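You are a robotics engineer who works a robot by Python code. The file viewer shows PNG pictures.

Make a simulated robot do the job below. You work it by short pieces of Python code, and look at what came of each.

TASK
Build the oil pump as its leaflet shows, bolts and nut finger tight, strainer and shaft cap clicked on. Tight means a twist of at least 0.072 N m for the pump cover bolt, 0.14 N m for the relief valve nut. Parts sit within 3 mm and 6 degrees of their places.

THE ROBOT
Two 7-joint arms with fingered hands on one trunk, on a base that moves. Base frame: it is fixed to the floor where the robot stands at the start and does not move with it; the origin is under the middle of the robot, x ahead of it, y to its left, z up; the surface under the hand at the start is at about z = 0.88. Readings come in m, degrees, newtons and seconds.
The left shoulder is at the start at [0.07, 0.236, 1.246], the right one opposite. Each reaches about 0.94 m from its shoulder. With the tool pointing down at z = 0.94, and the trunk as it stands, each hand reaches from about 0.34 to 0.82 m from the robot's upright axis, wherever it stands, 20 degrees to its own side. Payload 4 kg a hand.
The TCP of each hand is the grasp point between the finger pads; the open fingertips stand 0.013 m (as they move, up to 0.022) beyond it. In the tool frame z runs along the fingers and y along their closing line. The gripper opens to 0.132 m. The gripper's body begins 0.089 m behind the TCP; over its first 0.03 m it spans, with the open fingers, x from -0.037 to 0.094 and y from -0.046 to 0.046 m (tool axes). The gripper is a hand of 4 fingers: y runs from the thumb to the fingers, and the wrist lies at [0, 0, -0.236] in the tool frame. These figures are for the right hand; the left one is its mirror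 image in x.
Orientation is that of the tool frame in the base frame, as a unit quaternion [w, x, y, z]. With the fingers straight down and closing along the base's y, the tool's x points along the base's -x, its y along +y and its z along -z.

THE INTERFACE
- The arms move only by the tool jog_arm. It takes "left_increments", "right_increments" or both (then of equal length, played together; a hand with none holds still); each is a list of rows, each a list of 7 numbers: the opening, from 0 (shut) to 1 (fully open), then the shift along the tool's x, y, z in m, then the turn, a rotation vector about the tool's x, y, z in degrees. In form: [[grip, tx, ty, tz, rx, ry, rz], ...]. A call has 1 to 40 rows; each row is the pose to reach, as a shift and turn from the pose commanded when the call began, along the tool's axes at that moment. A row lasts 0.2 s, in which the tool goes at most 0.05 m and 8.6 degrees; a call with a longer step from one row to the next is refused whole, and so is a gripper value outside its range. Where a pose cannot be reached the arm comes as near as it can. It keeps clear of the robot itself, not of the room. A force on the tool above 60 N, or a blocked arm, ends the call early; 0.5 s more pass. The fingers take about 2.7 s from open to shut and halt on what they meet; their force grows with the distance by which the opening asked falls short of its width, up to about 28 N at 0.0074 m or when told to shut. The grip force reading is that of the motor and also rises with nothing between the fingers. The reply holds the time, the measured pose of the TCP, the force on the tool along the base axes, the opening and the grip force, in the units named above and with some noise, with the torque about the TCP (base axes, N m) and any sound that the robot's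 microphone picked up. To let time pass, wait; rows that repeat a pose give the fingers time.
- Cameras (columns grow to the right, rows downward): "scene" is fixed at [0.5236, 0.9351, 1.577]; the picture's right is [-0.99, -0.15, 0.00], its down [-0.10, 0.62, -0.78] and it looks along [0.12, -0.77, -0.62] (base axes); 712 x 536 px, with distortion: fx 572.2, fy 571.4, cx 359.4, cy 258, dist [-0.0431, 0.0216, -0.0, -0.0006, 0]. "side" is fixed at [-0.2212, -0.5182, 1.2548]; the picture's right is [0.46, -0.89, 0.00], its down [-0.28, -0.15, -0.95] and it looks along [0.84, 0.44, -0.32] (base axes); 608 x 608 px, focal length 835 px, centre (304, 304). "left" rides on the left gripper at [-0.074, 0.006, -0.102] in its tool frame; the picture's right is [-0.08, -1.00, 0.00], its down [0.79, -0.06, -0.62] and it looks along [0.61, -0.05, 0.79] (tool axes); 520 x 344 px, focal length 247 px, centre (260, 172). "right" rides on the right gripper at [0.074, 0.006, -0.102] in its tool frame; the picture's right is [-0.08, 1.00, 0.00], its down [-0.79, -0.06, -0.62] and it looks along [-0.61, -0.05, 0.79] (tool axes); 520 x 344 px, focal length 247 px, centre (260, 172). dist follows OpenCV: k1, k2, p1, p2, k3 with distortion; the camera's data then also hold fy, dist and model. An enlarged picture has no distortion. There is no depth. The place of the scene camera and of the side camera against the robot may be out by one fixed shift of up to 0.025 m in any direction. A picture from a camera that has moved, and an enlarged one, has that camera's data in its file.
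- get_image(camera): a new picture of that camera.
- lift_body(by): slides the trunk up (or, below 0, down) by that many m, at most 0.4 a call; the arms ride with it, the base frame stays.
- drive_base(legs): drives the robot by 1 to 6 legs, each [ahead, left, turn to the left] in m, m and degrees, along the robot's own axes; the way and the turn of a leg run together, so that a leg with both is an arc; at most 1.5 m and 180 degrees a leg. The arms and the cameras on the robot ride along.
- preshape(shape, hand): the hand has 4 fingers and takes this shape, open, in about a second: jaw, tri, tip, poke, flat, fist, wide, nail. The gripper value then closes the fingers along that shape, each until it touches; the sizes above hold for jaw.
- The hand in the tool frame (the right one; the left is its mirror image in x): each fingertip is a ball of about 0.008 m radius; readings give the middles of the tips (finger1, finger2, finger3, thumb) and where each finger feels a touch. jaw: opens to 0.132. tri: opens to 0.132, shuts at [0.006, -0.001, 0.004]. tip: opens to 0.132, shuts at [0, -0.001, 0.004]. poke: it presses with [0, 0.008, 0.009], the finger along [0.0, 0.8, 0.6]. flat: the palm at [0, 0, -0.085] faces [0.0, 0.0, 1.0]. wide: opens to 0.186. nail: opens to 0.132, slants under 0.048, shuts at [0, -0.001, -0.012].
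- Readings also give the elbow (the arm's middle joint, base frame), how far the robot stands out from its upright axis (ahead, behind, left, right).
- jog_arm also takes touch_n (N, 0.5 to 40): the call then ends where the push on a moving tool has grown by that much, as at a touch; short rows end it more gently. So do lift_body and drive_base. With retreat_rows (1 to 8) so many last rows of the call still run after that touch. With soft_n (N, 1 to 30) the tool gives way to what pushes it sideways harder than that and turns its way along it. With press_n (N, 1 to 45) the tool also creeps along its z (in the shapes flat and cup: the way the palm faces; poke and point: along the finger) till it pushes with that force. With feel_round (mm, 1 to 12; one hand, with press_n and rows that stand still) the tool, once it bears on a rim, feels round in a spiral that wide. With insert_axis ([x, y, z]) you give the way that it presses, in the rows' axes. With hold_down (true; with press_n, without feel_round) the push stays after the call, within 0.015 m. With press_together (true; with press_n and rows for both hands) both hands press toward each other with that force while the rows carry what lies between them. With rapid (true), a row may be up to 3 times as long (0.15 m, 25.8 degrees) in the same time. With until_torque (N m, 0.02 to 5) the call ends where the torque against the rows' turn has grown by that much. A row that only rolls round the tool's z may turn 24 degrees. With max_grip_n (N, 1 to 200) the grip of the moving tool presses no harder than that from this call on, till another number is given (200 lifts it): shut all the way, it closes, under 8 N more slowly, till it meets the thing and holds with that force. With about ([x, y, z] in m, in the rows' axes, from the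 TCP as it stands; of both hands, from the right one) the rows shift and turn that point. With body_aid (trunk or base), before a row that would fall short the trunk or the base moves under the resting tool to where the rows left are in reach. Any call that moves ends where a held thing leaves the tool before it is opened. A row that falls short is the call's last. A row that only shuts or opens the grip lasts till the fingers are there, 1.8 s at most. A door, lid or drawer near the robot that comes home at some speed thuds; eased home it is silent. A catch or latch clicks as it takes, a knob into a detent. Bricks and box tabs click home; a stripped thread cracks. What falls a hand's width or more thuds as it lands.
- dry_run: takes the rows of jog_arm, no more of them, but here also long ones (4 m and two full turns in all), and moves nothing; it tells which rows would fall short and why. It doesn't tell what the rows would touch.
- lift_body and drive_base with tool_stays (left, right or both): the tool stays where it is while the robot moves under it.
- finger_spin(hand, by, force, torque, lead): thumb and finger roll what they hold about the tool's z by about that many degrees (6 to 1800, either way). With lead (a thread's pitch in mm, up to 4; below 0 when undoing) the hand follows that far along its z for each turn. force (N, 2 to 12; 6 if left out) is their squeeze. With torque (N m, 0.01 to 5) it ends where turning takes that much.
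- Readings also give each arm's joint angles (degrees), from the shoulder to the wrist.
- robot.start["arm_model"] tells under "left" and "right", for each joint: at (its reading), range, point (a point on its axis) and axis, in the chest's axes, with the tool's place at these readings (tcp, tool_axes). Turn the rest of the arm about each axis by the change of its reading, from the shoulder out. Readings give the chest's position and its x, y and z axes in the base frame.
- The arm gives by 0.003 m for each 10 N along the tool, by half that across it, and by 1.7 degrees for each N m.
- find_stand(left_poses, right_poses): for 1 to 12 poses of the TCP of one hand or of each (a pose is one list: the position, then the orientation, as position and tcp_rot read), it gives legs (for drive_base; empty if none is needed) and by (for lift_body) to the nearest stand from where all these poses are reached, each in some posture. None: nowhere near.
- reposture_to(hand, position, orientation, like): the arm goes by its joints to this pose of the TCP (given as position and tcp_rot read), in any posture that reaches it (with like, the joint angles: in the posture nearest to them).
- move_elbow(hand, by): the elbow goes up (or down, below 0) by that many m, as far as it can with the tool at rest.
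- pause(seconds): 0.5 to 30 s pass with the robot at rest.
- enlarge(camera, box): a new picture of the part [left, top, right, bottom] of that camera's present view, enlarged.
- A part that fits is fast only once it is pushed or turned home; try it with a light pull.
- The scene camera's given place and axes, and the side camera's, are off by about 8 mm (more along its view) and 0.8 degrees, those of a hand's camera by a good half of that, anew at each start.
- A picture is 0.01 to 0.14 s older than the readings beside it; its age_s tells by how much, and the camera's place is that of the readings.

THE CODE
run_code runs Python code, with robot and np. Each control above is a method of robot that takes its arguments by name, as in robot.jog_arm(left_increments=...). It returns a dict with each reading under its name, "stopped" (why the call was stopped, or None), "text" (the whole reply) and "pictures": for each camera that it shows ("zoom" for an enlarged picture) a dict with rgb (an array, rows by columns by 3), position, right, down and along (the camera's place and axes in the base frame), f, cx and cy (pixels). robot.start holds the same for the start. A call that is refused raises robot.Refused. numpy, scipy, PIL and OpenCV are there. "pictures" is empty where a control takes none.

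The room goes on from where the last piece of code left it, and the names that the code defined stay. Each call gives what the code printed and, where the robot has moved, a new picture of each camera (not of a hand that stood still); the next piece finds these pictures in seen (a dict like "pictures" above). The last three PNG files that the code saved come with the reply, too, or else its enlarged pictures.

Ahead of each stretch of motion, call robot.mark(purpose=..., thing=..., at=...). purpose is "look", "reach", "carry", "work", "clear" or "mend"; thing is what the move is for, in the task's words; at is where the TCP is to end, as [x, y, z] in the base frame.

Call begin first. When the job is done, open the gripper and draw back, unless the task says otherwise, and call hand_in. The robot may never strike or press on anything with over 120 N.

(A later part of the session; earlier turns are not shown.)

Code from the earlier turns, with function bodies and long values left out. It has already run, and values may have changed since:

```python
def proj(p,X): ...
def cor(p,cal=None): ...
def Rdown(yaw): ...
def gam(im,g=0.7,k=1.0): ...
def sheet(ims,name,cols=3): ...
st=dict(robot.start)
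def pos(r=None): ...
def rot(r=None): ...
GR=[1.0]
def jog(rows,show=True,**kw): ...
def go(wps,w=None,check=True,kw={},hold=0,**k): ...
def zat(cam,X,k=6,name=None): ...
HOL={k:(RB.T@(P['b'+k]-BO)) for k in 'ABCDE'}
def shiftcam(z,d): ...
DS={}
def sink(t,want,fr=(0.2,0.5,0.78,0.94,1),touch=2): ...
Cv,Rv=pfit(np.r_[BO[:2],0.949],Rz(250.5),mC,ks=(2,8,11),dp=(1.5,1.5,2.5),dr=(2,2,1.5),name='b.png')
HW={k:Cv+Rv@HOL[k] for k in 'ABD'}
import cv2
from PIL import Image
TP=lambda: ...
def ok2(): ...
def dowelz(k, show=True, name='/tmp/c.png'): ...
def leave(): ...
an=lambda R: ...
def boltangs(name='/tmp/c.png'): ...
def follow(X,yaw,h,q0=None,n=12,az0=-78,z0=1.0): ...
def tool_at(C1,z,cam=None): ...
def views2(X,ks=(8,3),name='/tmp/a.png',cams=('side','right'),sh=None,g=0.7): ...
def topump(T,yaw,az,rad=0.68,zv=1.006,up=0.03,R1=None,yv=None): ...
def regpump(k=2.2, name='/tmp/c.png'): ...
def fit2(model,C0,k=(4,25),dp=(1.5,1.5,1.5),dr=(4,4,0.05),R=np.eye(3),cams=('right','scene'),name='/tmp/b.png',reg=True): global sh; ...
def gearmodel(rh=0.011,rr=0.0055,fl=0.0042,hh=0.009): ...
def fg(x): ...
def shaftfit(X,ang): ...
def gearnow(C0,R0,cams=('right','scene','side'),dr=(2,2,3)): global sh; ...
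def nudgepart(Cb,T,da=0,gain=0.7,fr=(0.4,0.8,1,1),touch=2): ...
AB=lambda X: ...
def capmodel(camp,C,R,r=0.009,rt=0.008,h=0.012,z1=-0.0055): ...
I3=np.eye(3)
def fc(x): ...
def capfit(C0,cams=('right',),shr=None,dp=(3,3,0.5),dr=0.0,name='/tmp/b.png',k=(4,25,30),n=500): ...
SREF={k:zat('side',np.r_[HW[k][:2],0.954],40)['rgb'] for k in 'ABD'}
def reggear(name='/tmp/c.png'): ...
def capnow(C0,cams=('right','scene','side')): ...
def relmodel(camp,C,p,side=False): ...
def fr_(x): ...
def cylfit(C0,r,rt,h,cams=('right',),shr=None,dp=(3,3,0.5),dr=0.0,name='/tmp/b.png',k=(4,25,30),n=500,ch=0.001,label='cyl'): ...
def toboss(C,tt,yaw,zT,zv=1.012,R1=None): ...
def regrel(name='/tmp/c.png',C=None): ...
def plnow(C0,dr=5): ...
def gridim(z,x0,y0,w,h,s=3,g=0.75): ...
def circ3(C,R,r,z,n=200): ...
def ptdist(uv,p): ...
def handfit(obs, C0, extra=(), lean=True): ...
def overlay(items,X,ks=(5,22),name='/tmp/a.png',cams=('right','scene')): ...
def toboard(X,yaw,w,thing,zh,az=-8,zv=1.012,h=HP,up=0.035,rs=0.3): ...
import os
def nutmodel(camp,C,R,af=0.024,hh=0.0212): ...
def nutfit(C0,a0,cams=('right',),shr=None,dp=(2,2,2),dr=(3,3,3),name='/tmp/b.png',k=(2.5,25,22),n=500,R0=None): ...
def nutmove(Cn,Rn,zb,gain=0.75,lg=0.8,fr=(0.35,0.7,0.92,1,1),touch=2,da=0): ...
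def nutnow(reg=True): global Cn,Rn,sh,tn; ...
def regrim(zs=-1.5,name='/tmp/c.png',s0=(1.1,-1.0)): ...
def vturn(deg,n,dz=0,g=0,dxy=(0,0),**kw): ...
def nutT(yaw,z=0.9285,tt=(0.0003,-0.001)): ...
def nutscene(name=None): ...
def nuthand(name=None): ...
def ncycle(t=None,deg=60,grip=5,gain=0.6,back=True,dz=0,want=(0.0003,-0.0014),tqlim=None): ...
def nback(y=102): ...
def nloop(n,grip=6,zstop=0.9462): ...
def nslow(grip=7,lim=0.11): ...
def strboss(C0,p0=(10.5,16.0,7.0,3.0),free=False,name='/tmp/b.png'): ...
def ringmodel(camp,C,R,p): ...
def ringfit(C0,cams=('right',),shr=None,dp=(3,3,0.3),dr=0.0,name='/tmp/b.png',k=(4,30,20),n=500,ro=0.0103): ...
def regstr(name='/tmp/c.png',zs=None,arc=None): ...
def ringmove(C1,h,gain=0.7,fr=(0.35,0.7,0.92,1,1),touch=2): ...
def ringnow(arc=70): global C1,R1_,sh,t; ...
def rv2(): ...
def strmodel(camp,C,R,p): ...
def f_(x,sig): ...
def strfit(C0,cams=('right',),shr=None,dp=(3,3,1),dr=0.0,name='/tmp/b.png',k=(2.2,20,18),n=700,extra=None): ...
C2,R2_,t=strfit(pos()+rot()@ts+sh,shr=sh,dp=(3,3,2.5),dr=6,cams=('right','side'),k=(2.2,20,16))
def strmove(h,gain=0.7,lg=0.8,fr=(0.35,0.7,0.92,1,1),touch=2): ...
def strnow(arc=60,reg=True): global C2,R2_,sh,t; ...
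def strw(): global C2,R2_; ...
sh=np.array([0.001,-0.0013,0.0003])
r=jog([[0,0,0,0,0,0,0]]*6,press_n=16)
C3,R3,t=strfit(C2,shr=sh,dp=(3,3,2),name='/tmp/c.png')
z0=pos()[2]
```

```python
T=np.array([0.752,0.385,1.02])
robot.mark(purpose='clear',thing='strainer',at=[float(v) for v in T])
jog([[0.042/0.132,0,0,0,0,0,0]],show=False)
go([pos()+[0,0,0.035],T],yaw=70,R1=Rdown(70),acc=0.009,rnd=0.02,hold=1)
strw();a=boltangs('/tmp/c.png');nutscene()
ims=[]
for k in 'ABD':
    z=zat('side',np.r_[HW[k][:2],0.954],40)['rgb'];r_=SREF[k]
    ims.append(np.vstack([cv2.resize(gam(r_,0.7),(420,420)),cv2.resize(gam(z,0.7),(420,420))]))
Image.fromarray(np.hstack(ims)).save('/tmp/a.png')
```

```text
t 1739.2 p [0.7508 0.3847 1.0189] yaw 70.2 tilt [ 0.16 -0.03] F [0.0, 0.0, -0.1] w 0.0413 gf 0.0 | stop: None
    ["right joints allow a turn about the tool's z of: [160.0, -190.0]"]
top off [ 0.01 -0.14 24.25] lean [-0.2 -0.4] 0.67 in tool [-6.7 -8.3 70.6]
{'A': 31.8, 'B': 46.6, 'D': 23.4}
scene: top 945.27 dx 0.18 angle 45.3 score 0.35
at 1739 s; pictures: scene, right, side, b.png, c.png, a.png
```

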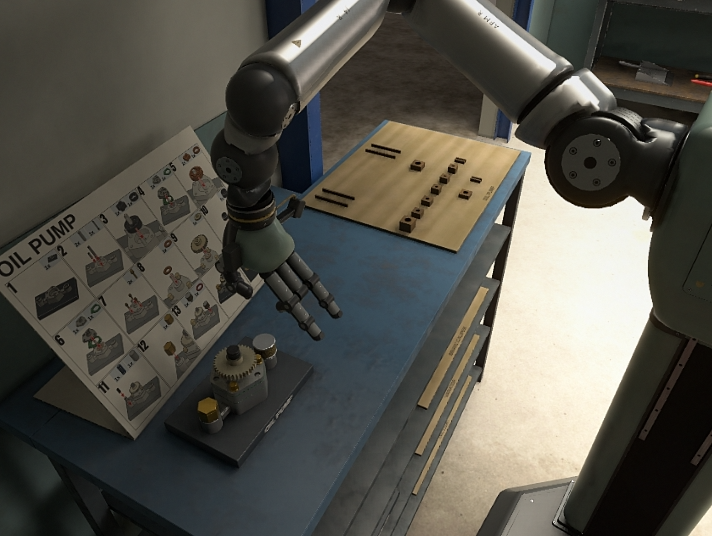

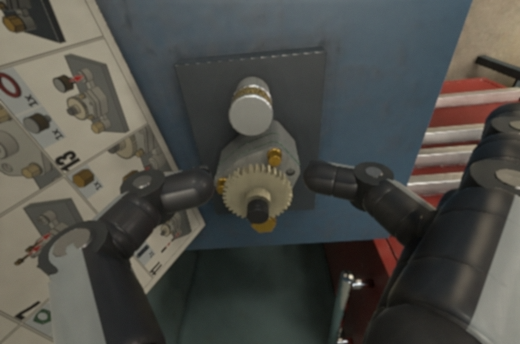

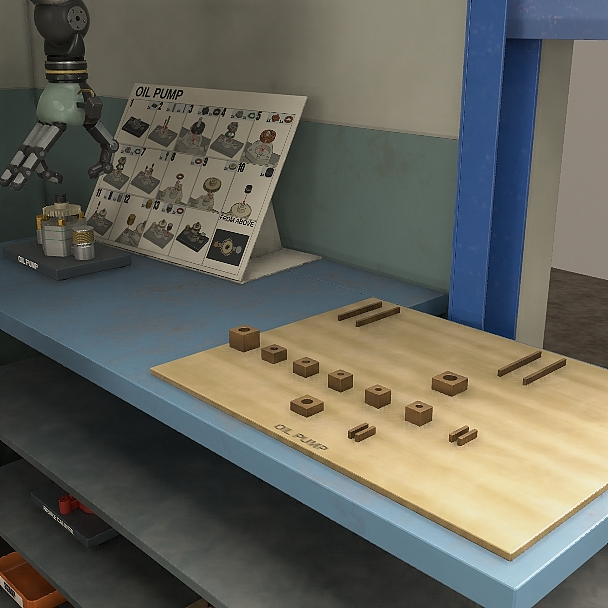

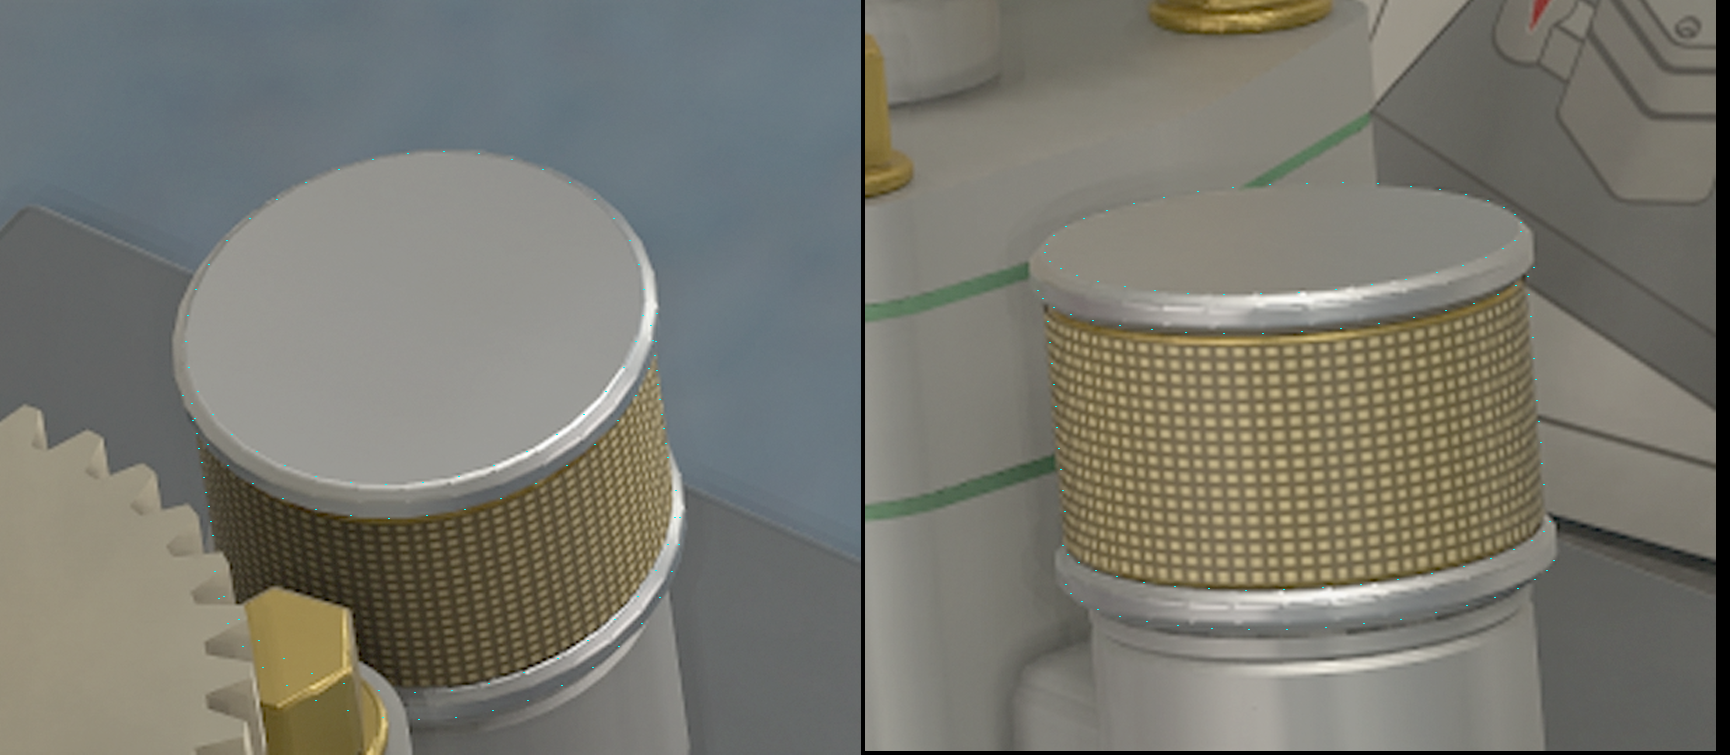

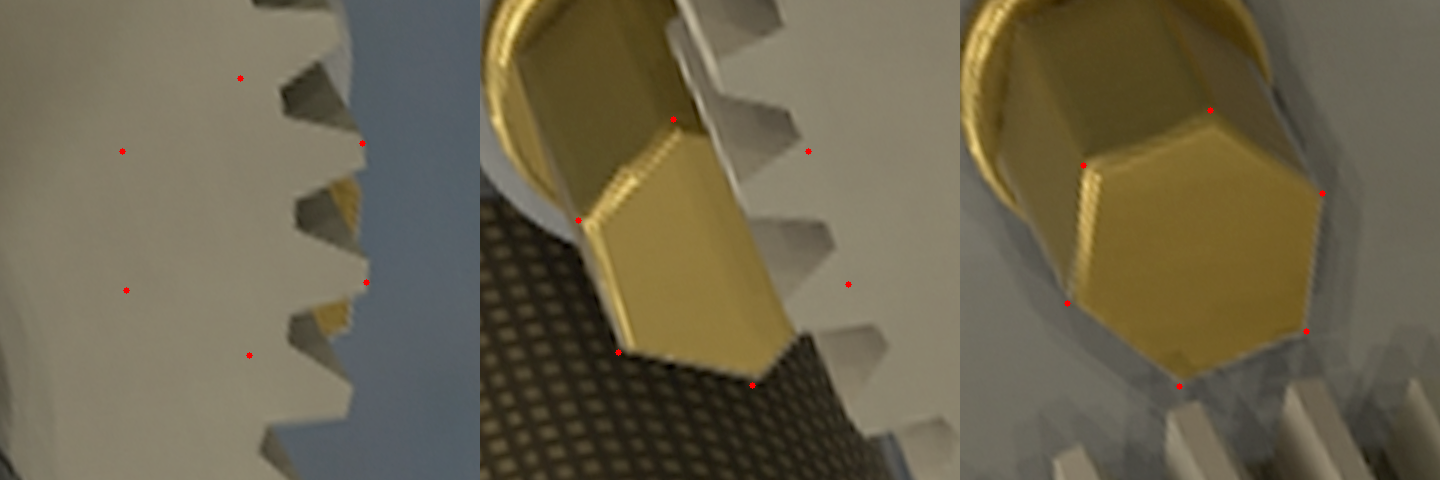

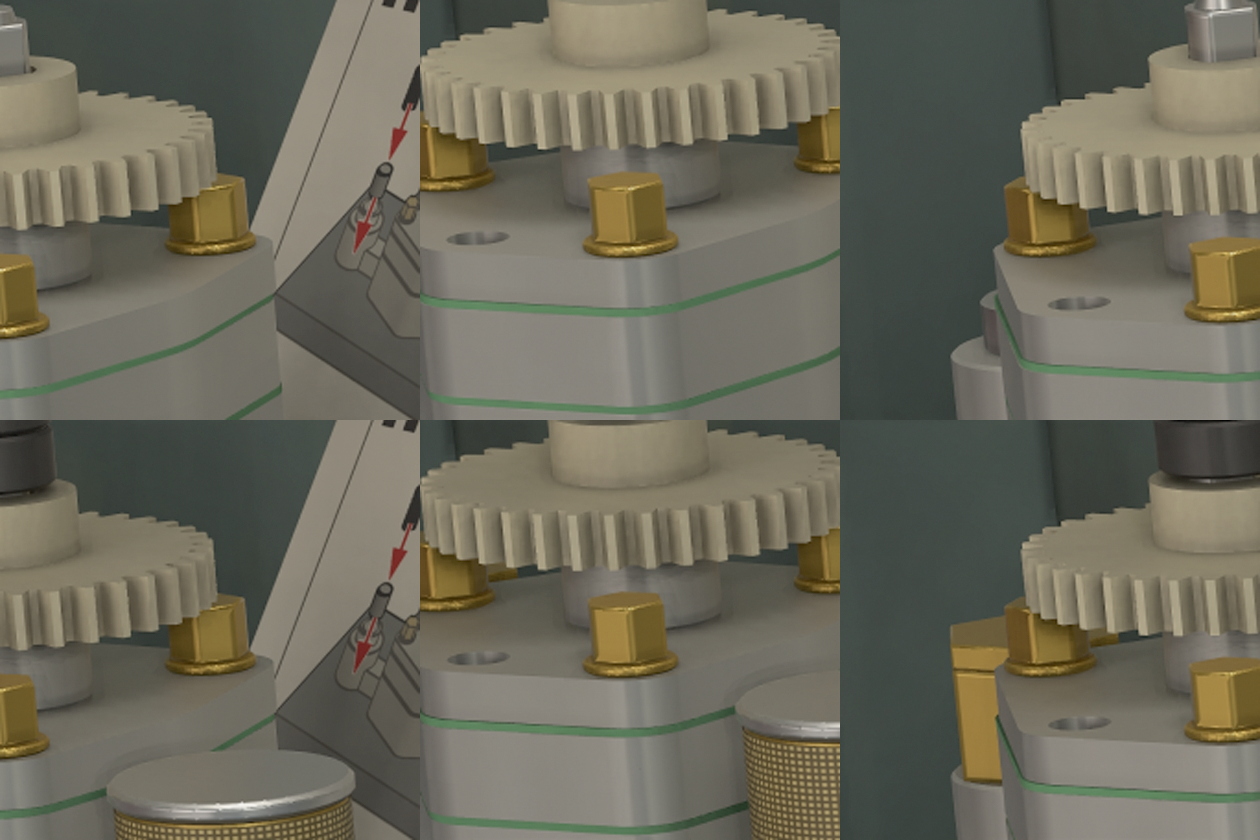

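```python
ims=[]
for k in 'CE':
    Xh=Cv+Rv@HOL[k];print(k,Xh.round(4))
    z=shiftcam(zat('scene',Xh,45),DS['scene']);q=cor(z);im=cv2.resize(gam(z['rgb'],0.6),None,fx=1.0,fy=1.0)
    for r_,zz,col in ((0.0044,0,(255,0,0)),(0.0028,-0.0022,(0,255,255))):
        for u,v in proj(q,circ3(Xh,I3,r_,zz,17)): cv2.circle(im,(int(round(u)),int(round(v))),1,col,-1)
    ims.append(im)
sheet(ims,'/tmp/b.png',2)
dowelz('C',name='/tmp/c.png')
a=gam(zat('scene',Cv,6)['rgb'],0.7);b=gam(zat('side',Cv-[0,0,0.005],6)['rgb'],0.7)
Image.fromarray(np.hstack([cv2.resize(a,None,fx=750/a.shape[0],fy=750/a.shape[0]),cv2.resize(b,(750,750))])).save('/tmp/a.png')
```

```text
C [0.753  0.4499 0.9486]
E [0.8078 0.4666 0.9486]
at 1739 s; pictures: b.png, c.png, a.png
```

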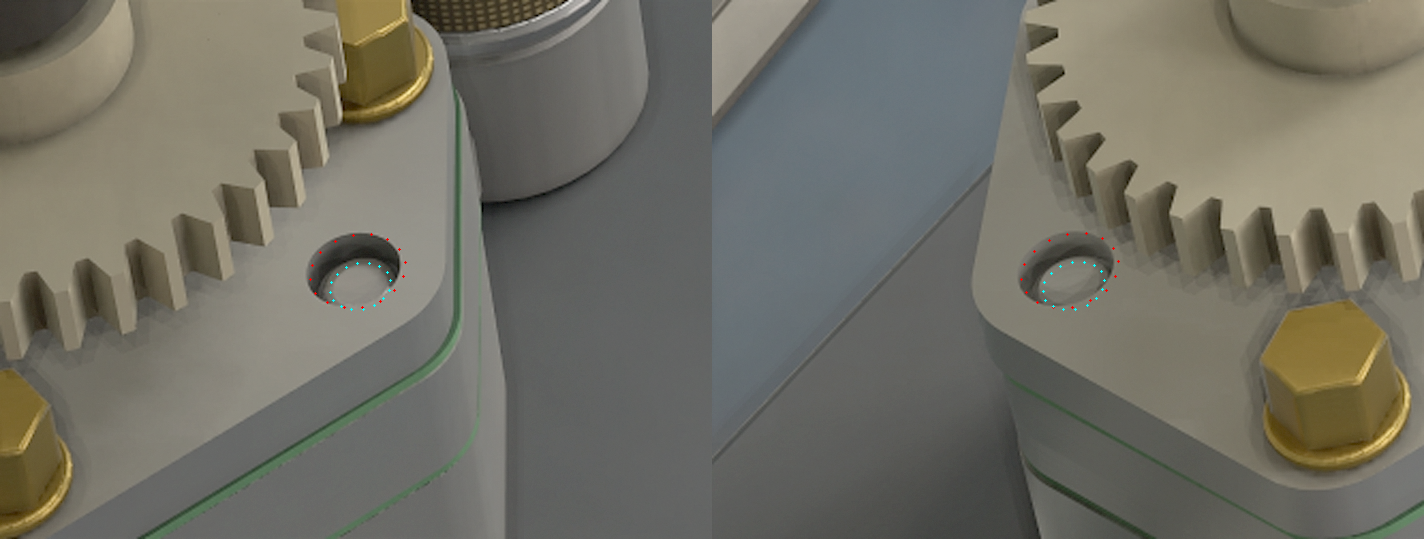

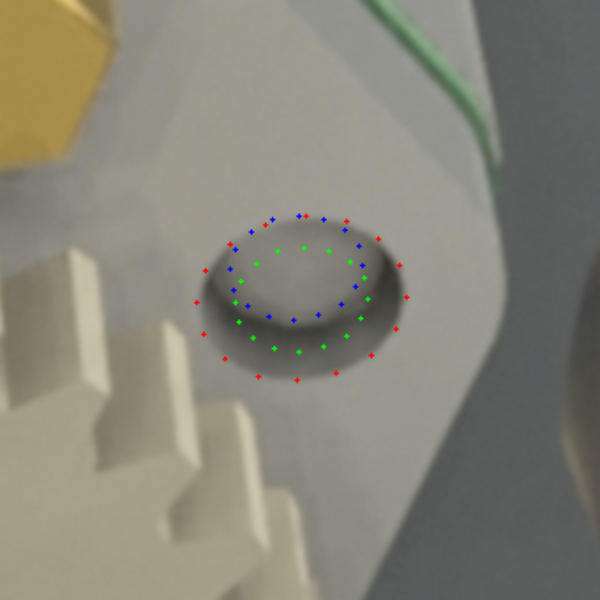

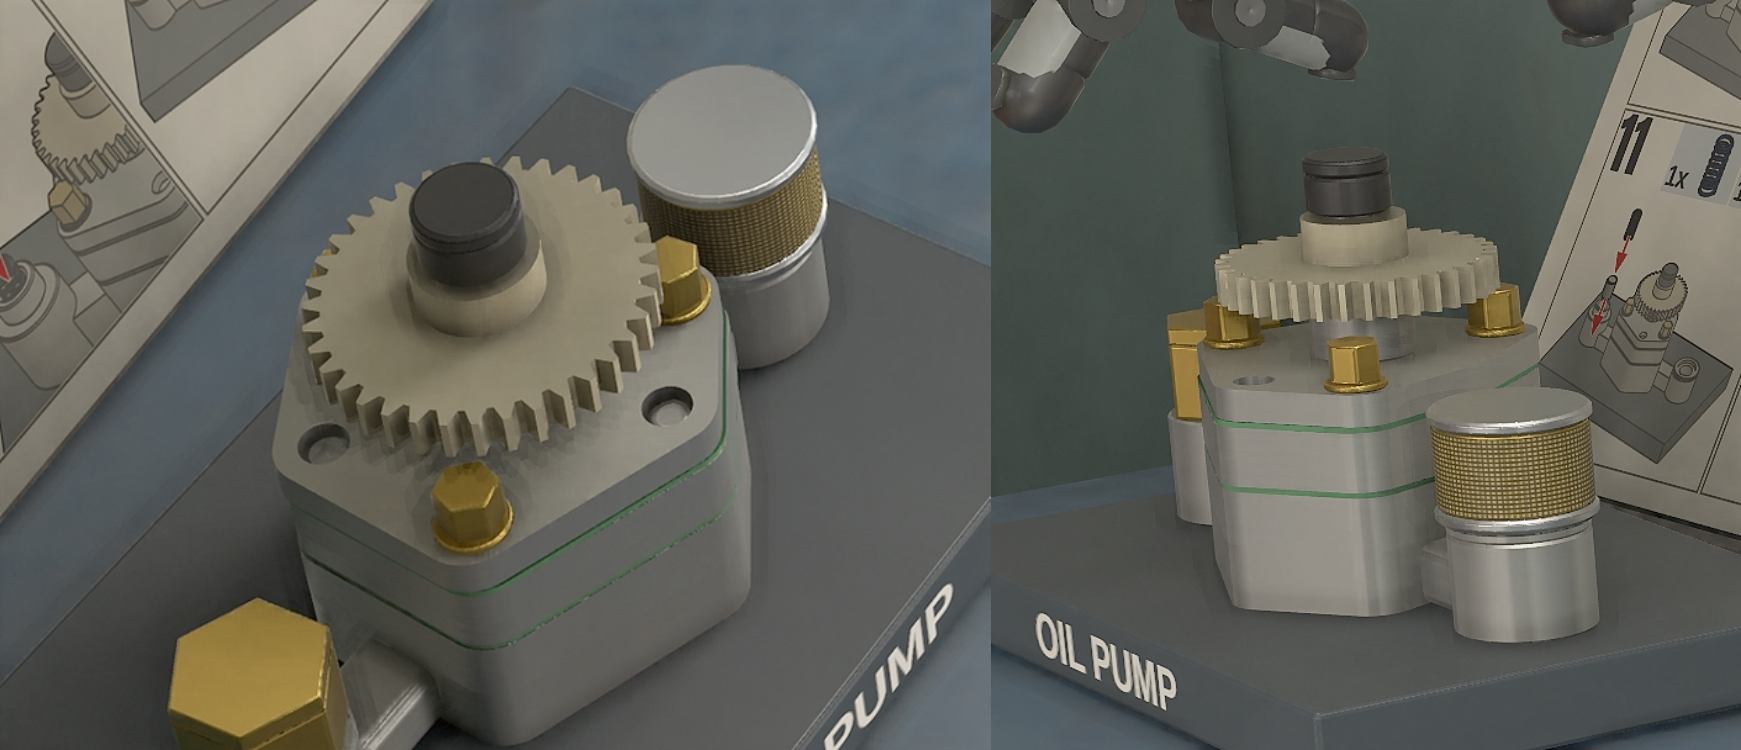

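```python
T=np.array([0.61,0.30,1.09])
robot.mark(purpose='clear',thing='oil pump',at=[float(v) for v in T])
go([T],w=0.132,yaw=62,R1=Rdown(62),rspan=(0,1),gspan=(0.15,1),acc=0.007,vmax=0.02,hold=2)
strw();nutscene();boltangs('/tmp/c.png');print(st['right_grip_width'],st['left_grip_width'],st['left_position'])
os.remove('/tmp/b.png');os.remove('/tmp/c.png')
```

```text
t 1742.4 p [0.6107 0.3033 1.0942] yaw 61.8 tilt [-0.55 -0.2 ] F [-0.2, 0.3, -0.8] w 0.1117 gf 0.2 | stop: None
    ['left_mean force: [-0.01, 0.02, 0.15]', 'right_mean force: [0.48, 0.1, 0.08]', "right joints allow a turn about the tool's z of: [140.0, -190.0]"]
top off [ 0.   -0.13 24.25] lean [-0.1 -0.4] 0.67 in tool [-146.9  -93.5  144.1]
scene: top 945.46 dx -0.16 angle 44.9 score 0.40
{'A': 31.8, 'B': 46.5, 'D': 25.4}
0.1117 0.132 [0.1139, 0.8219, 1.1568]
at 1743 s; pictures: scene, right, side, 4155_zoom.png, 4156_zoom.png, 4157_zoom.png
```

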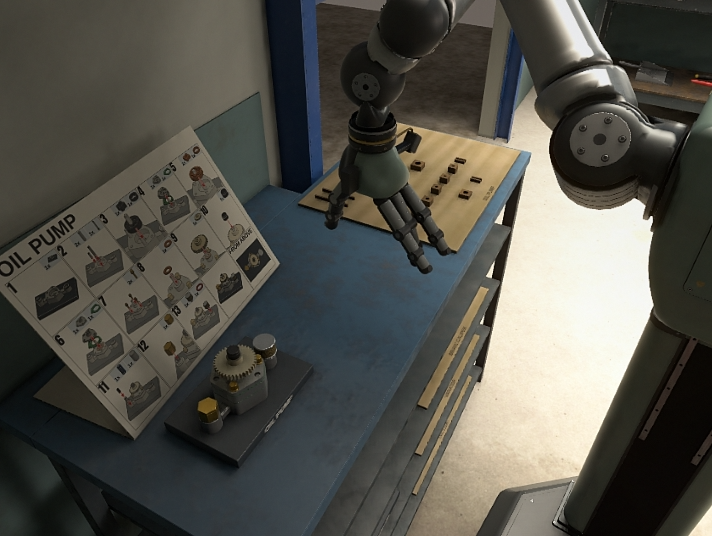

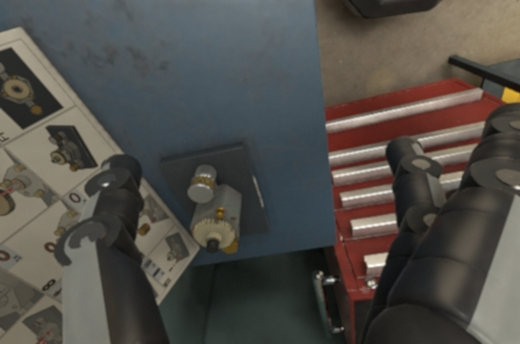

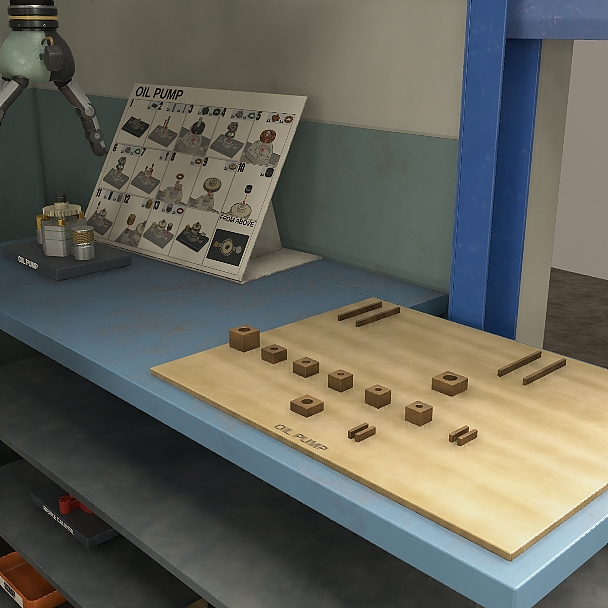

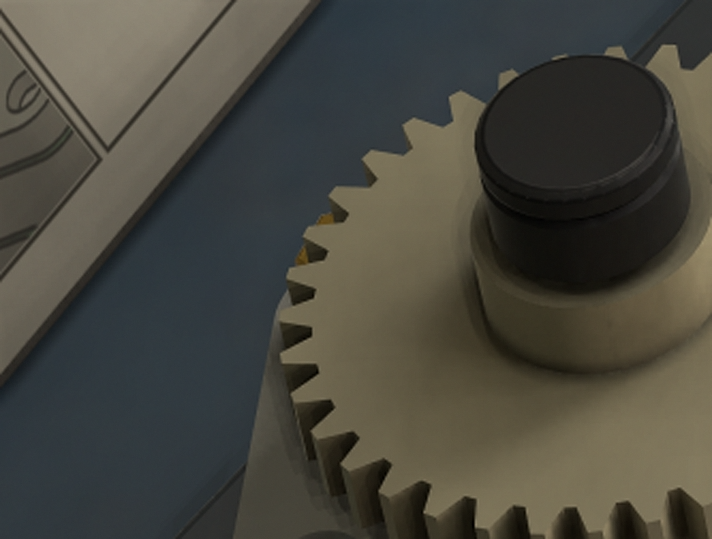

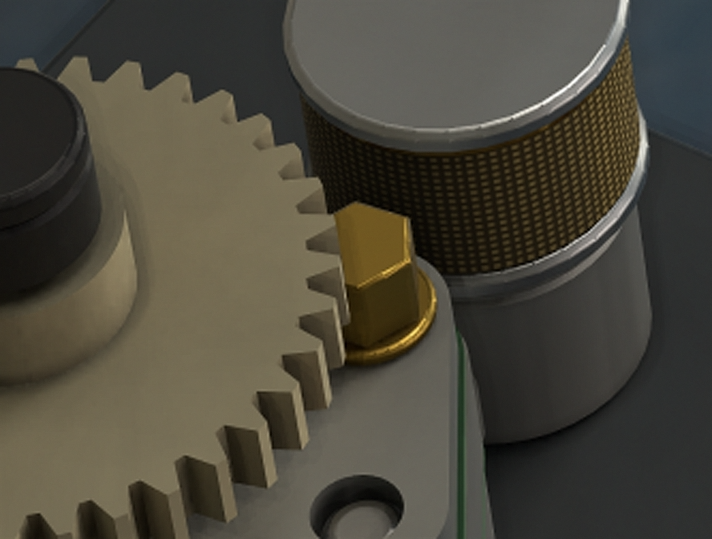

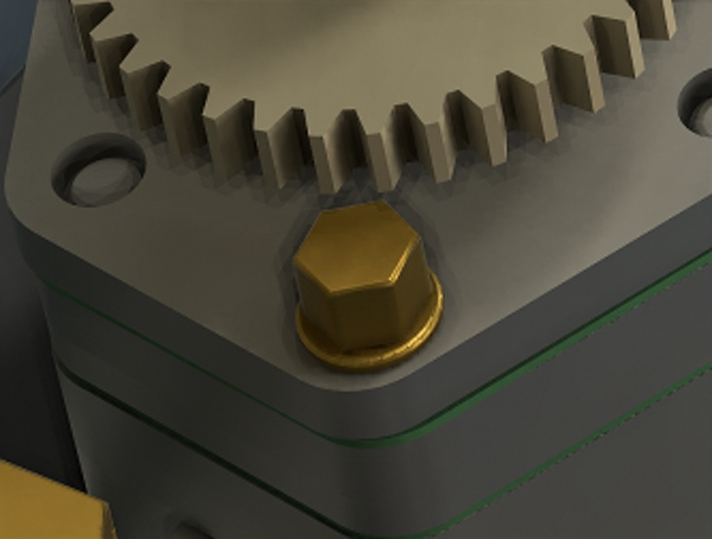

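Request:
hand_in()

```text
Handed in.
```

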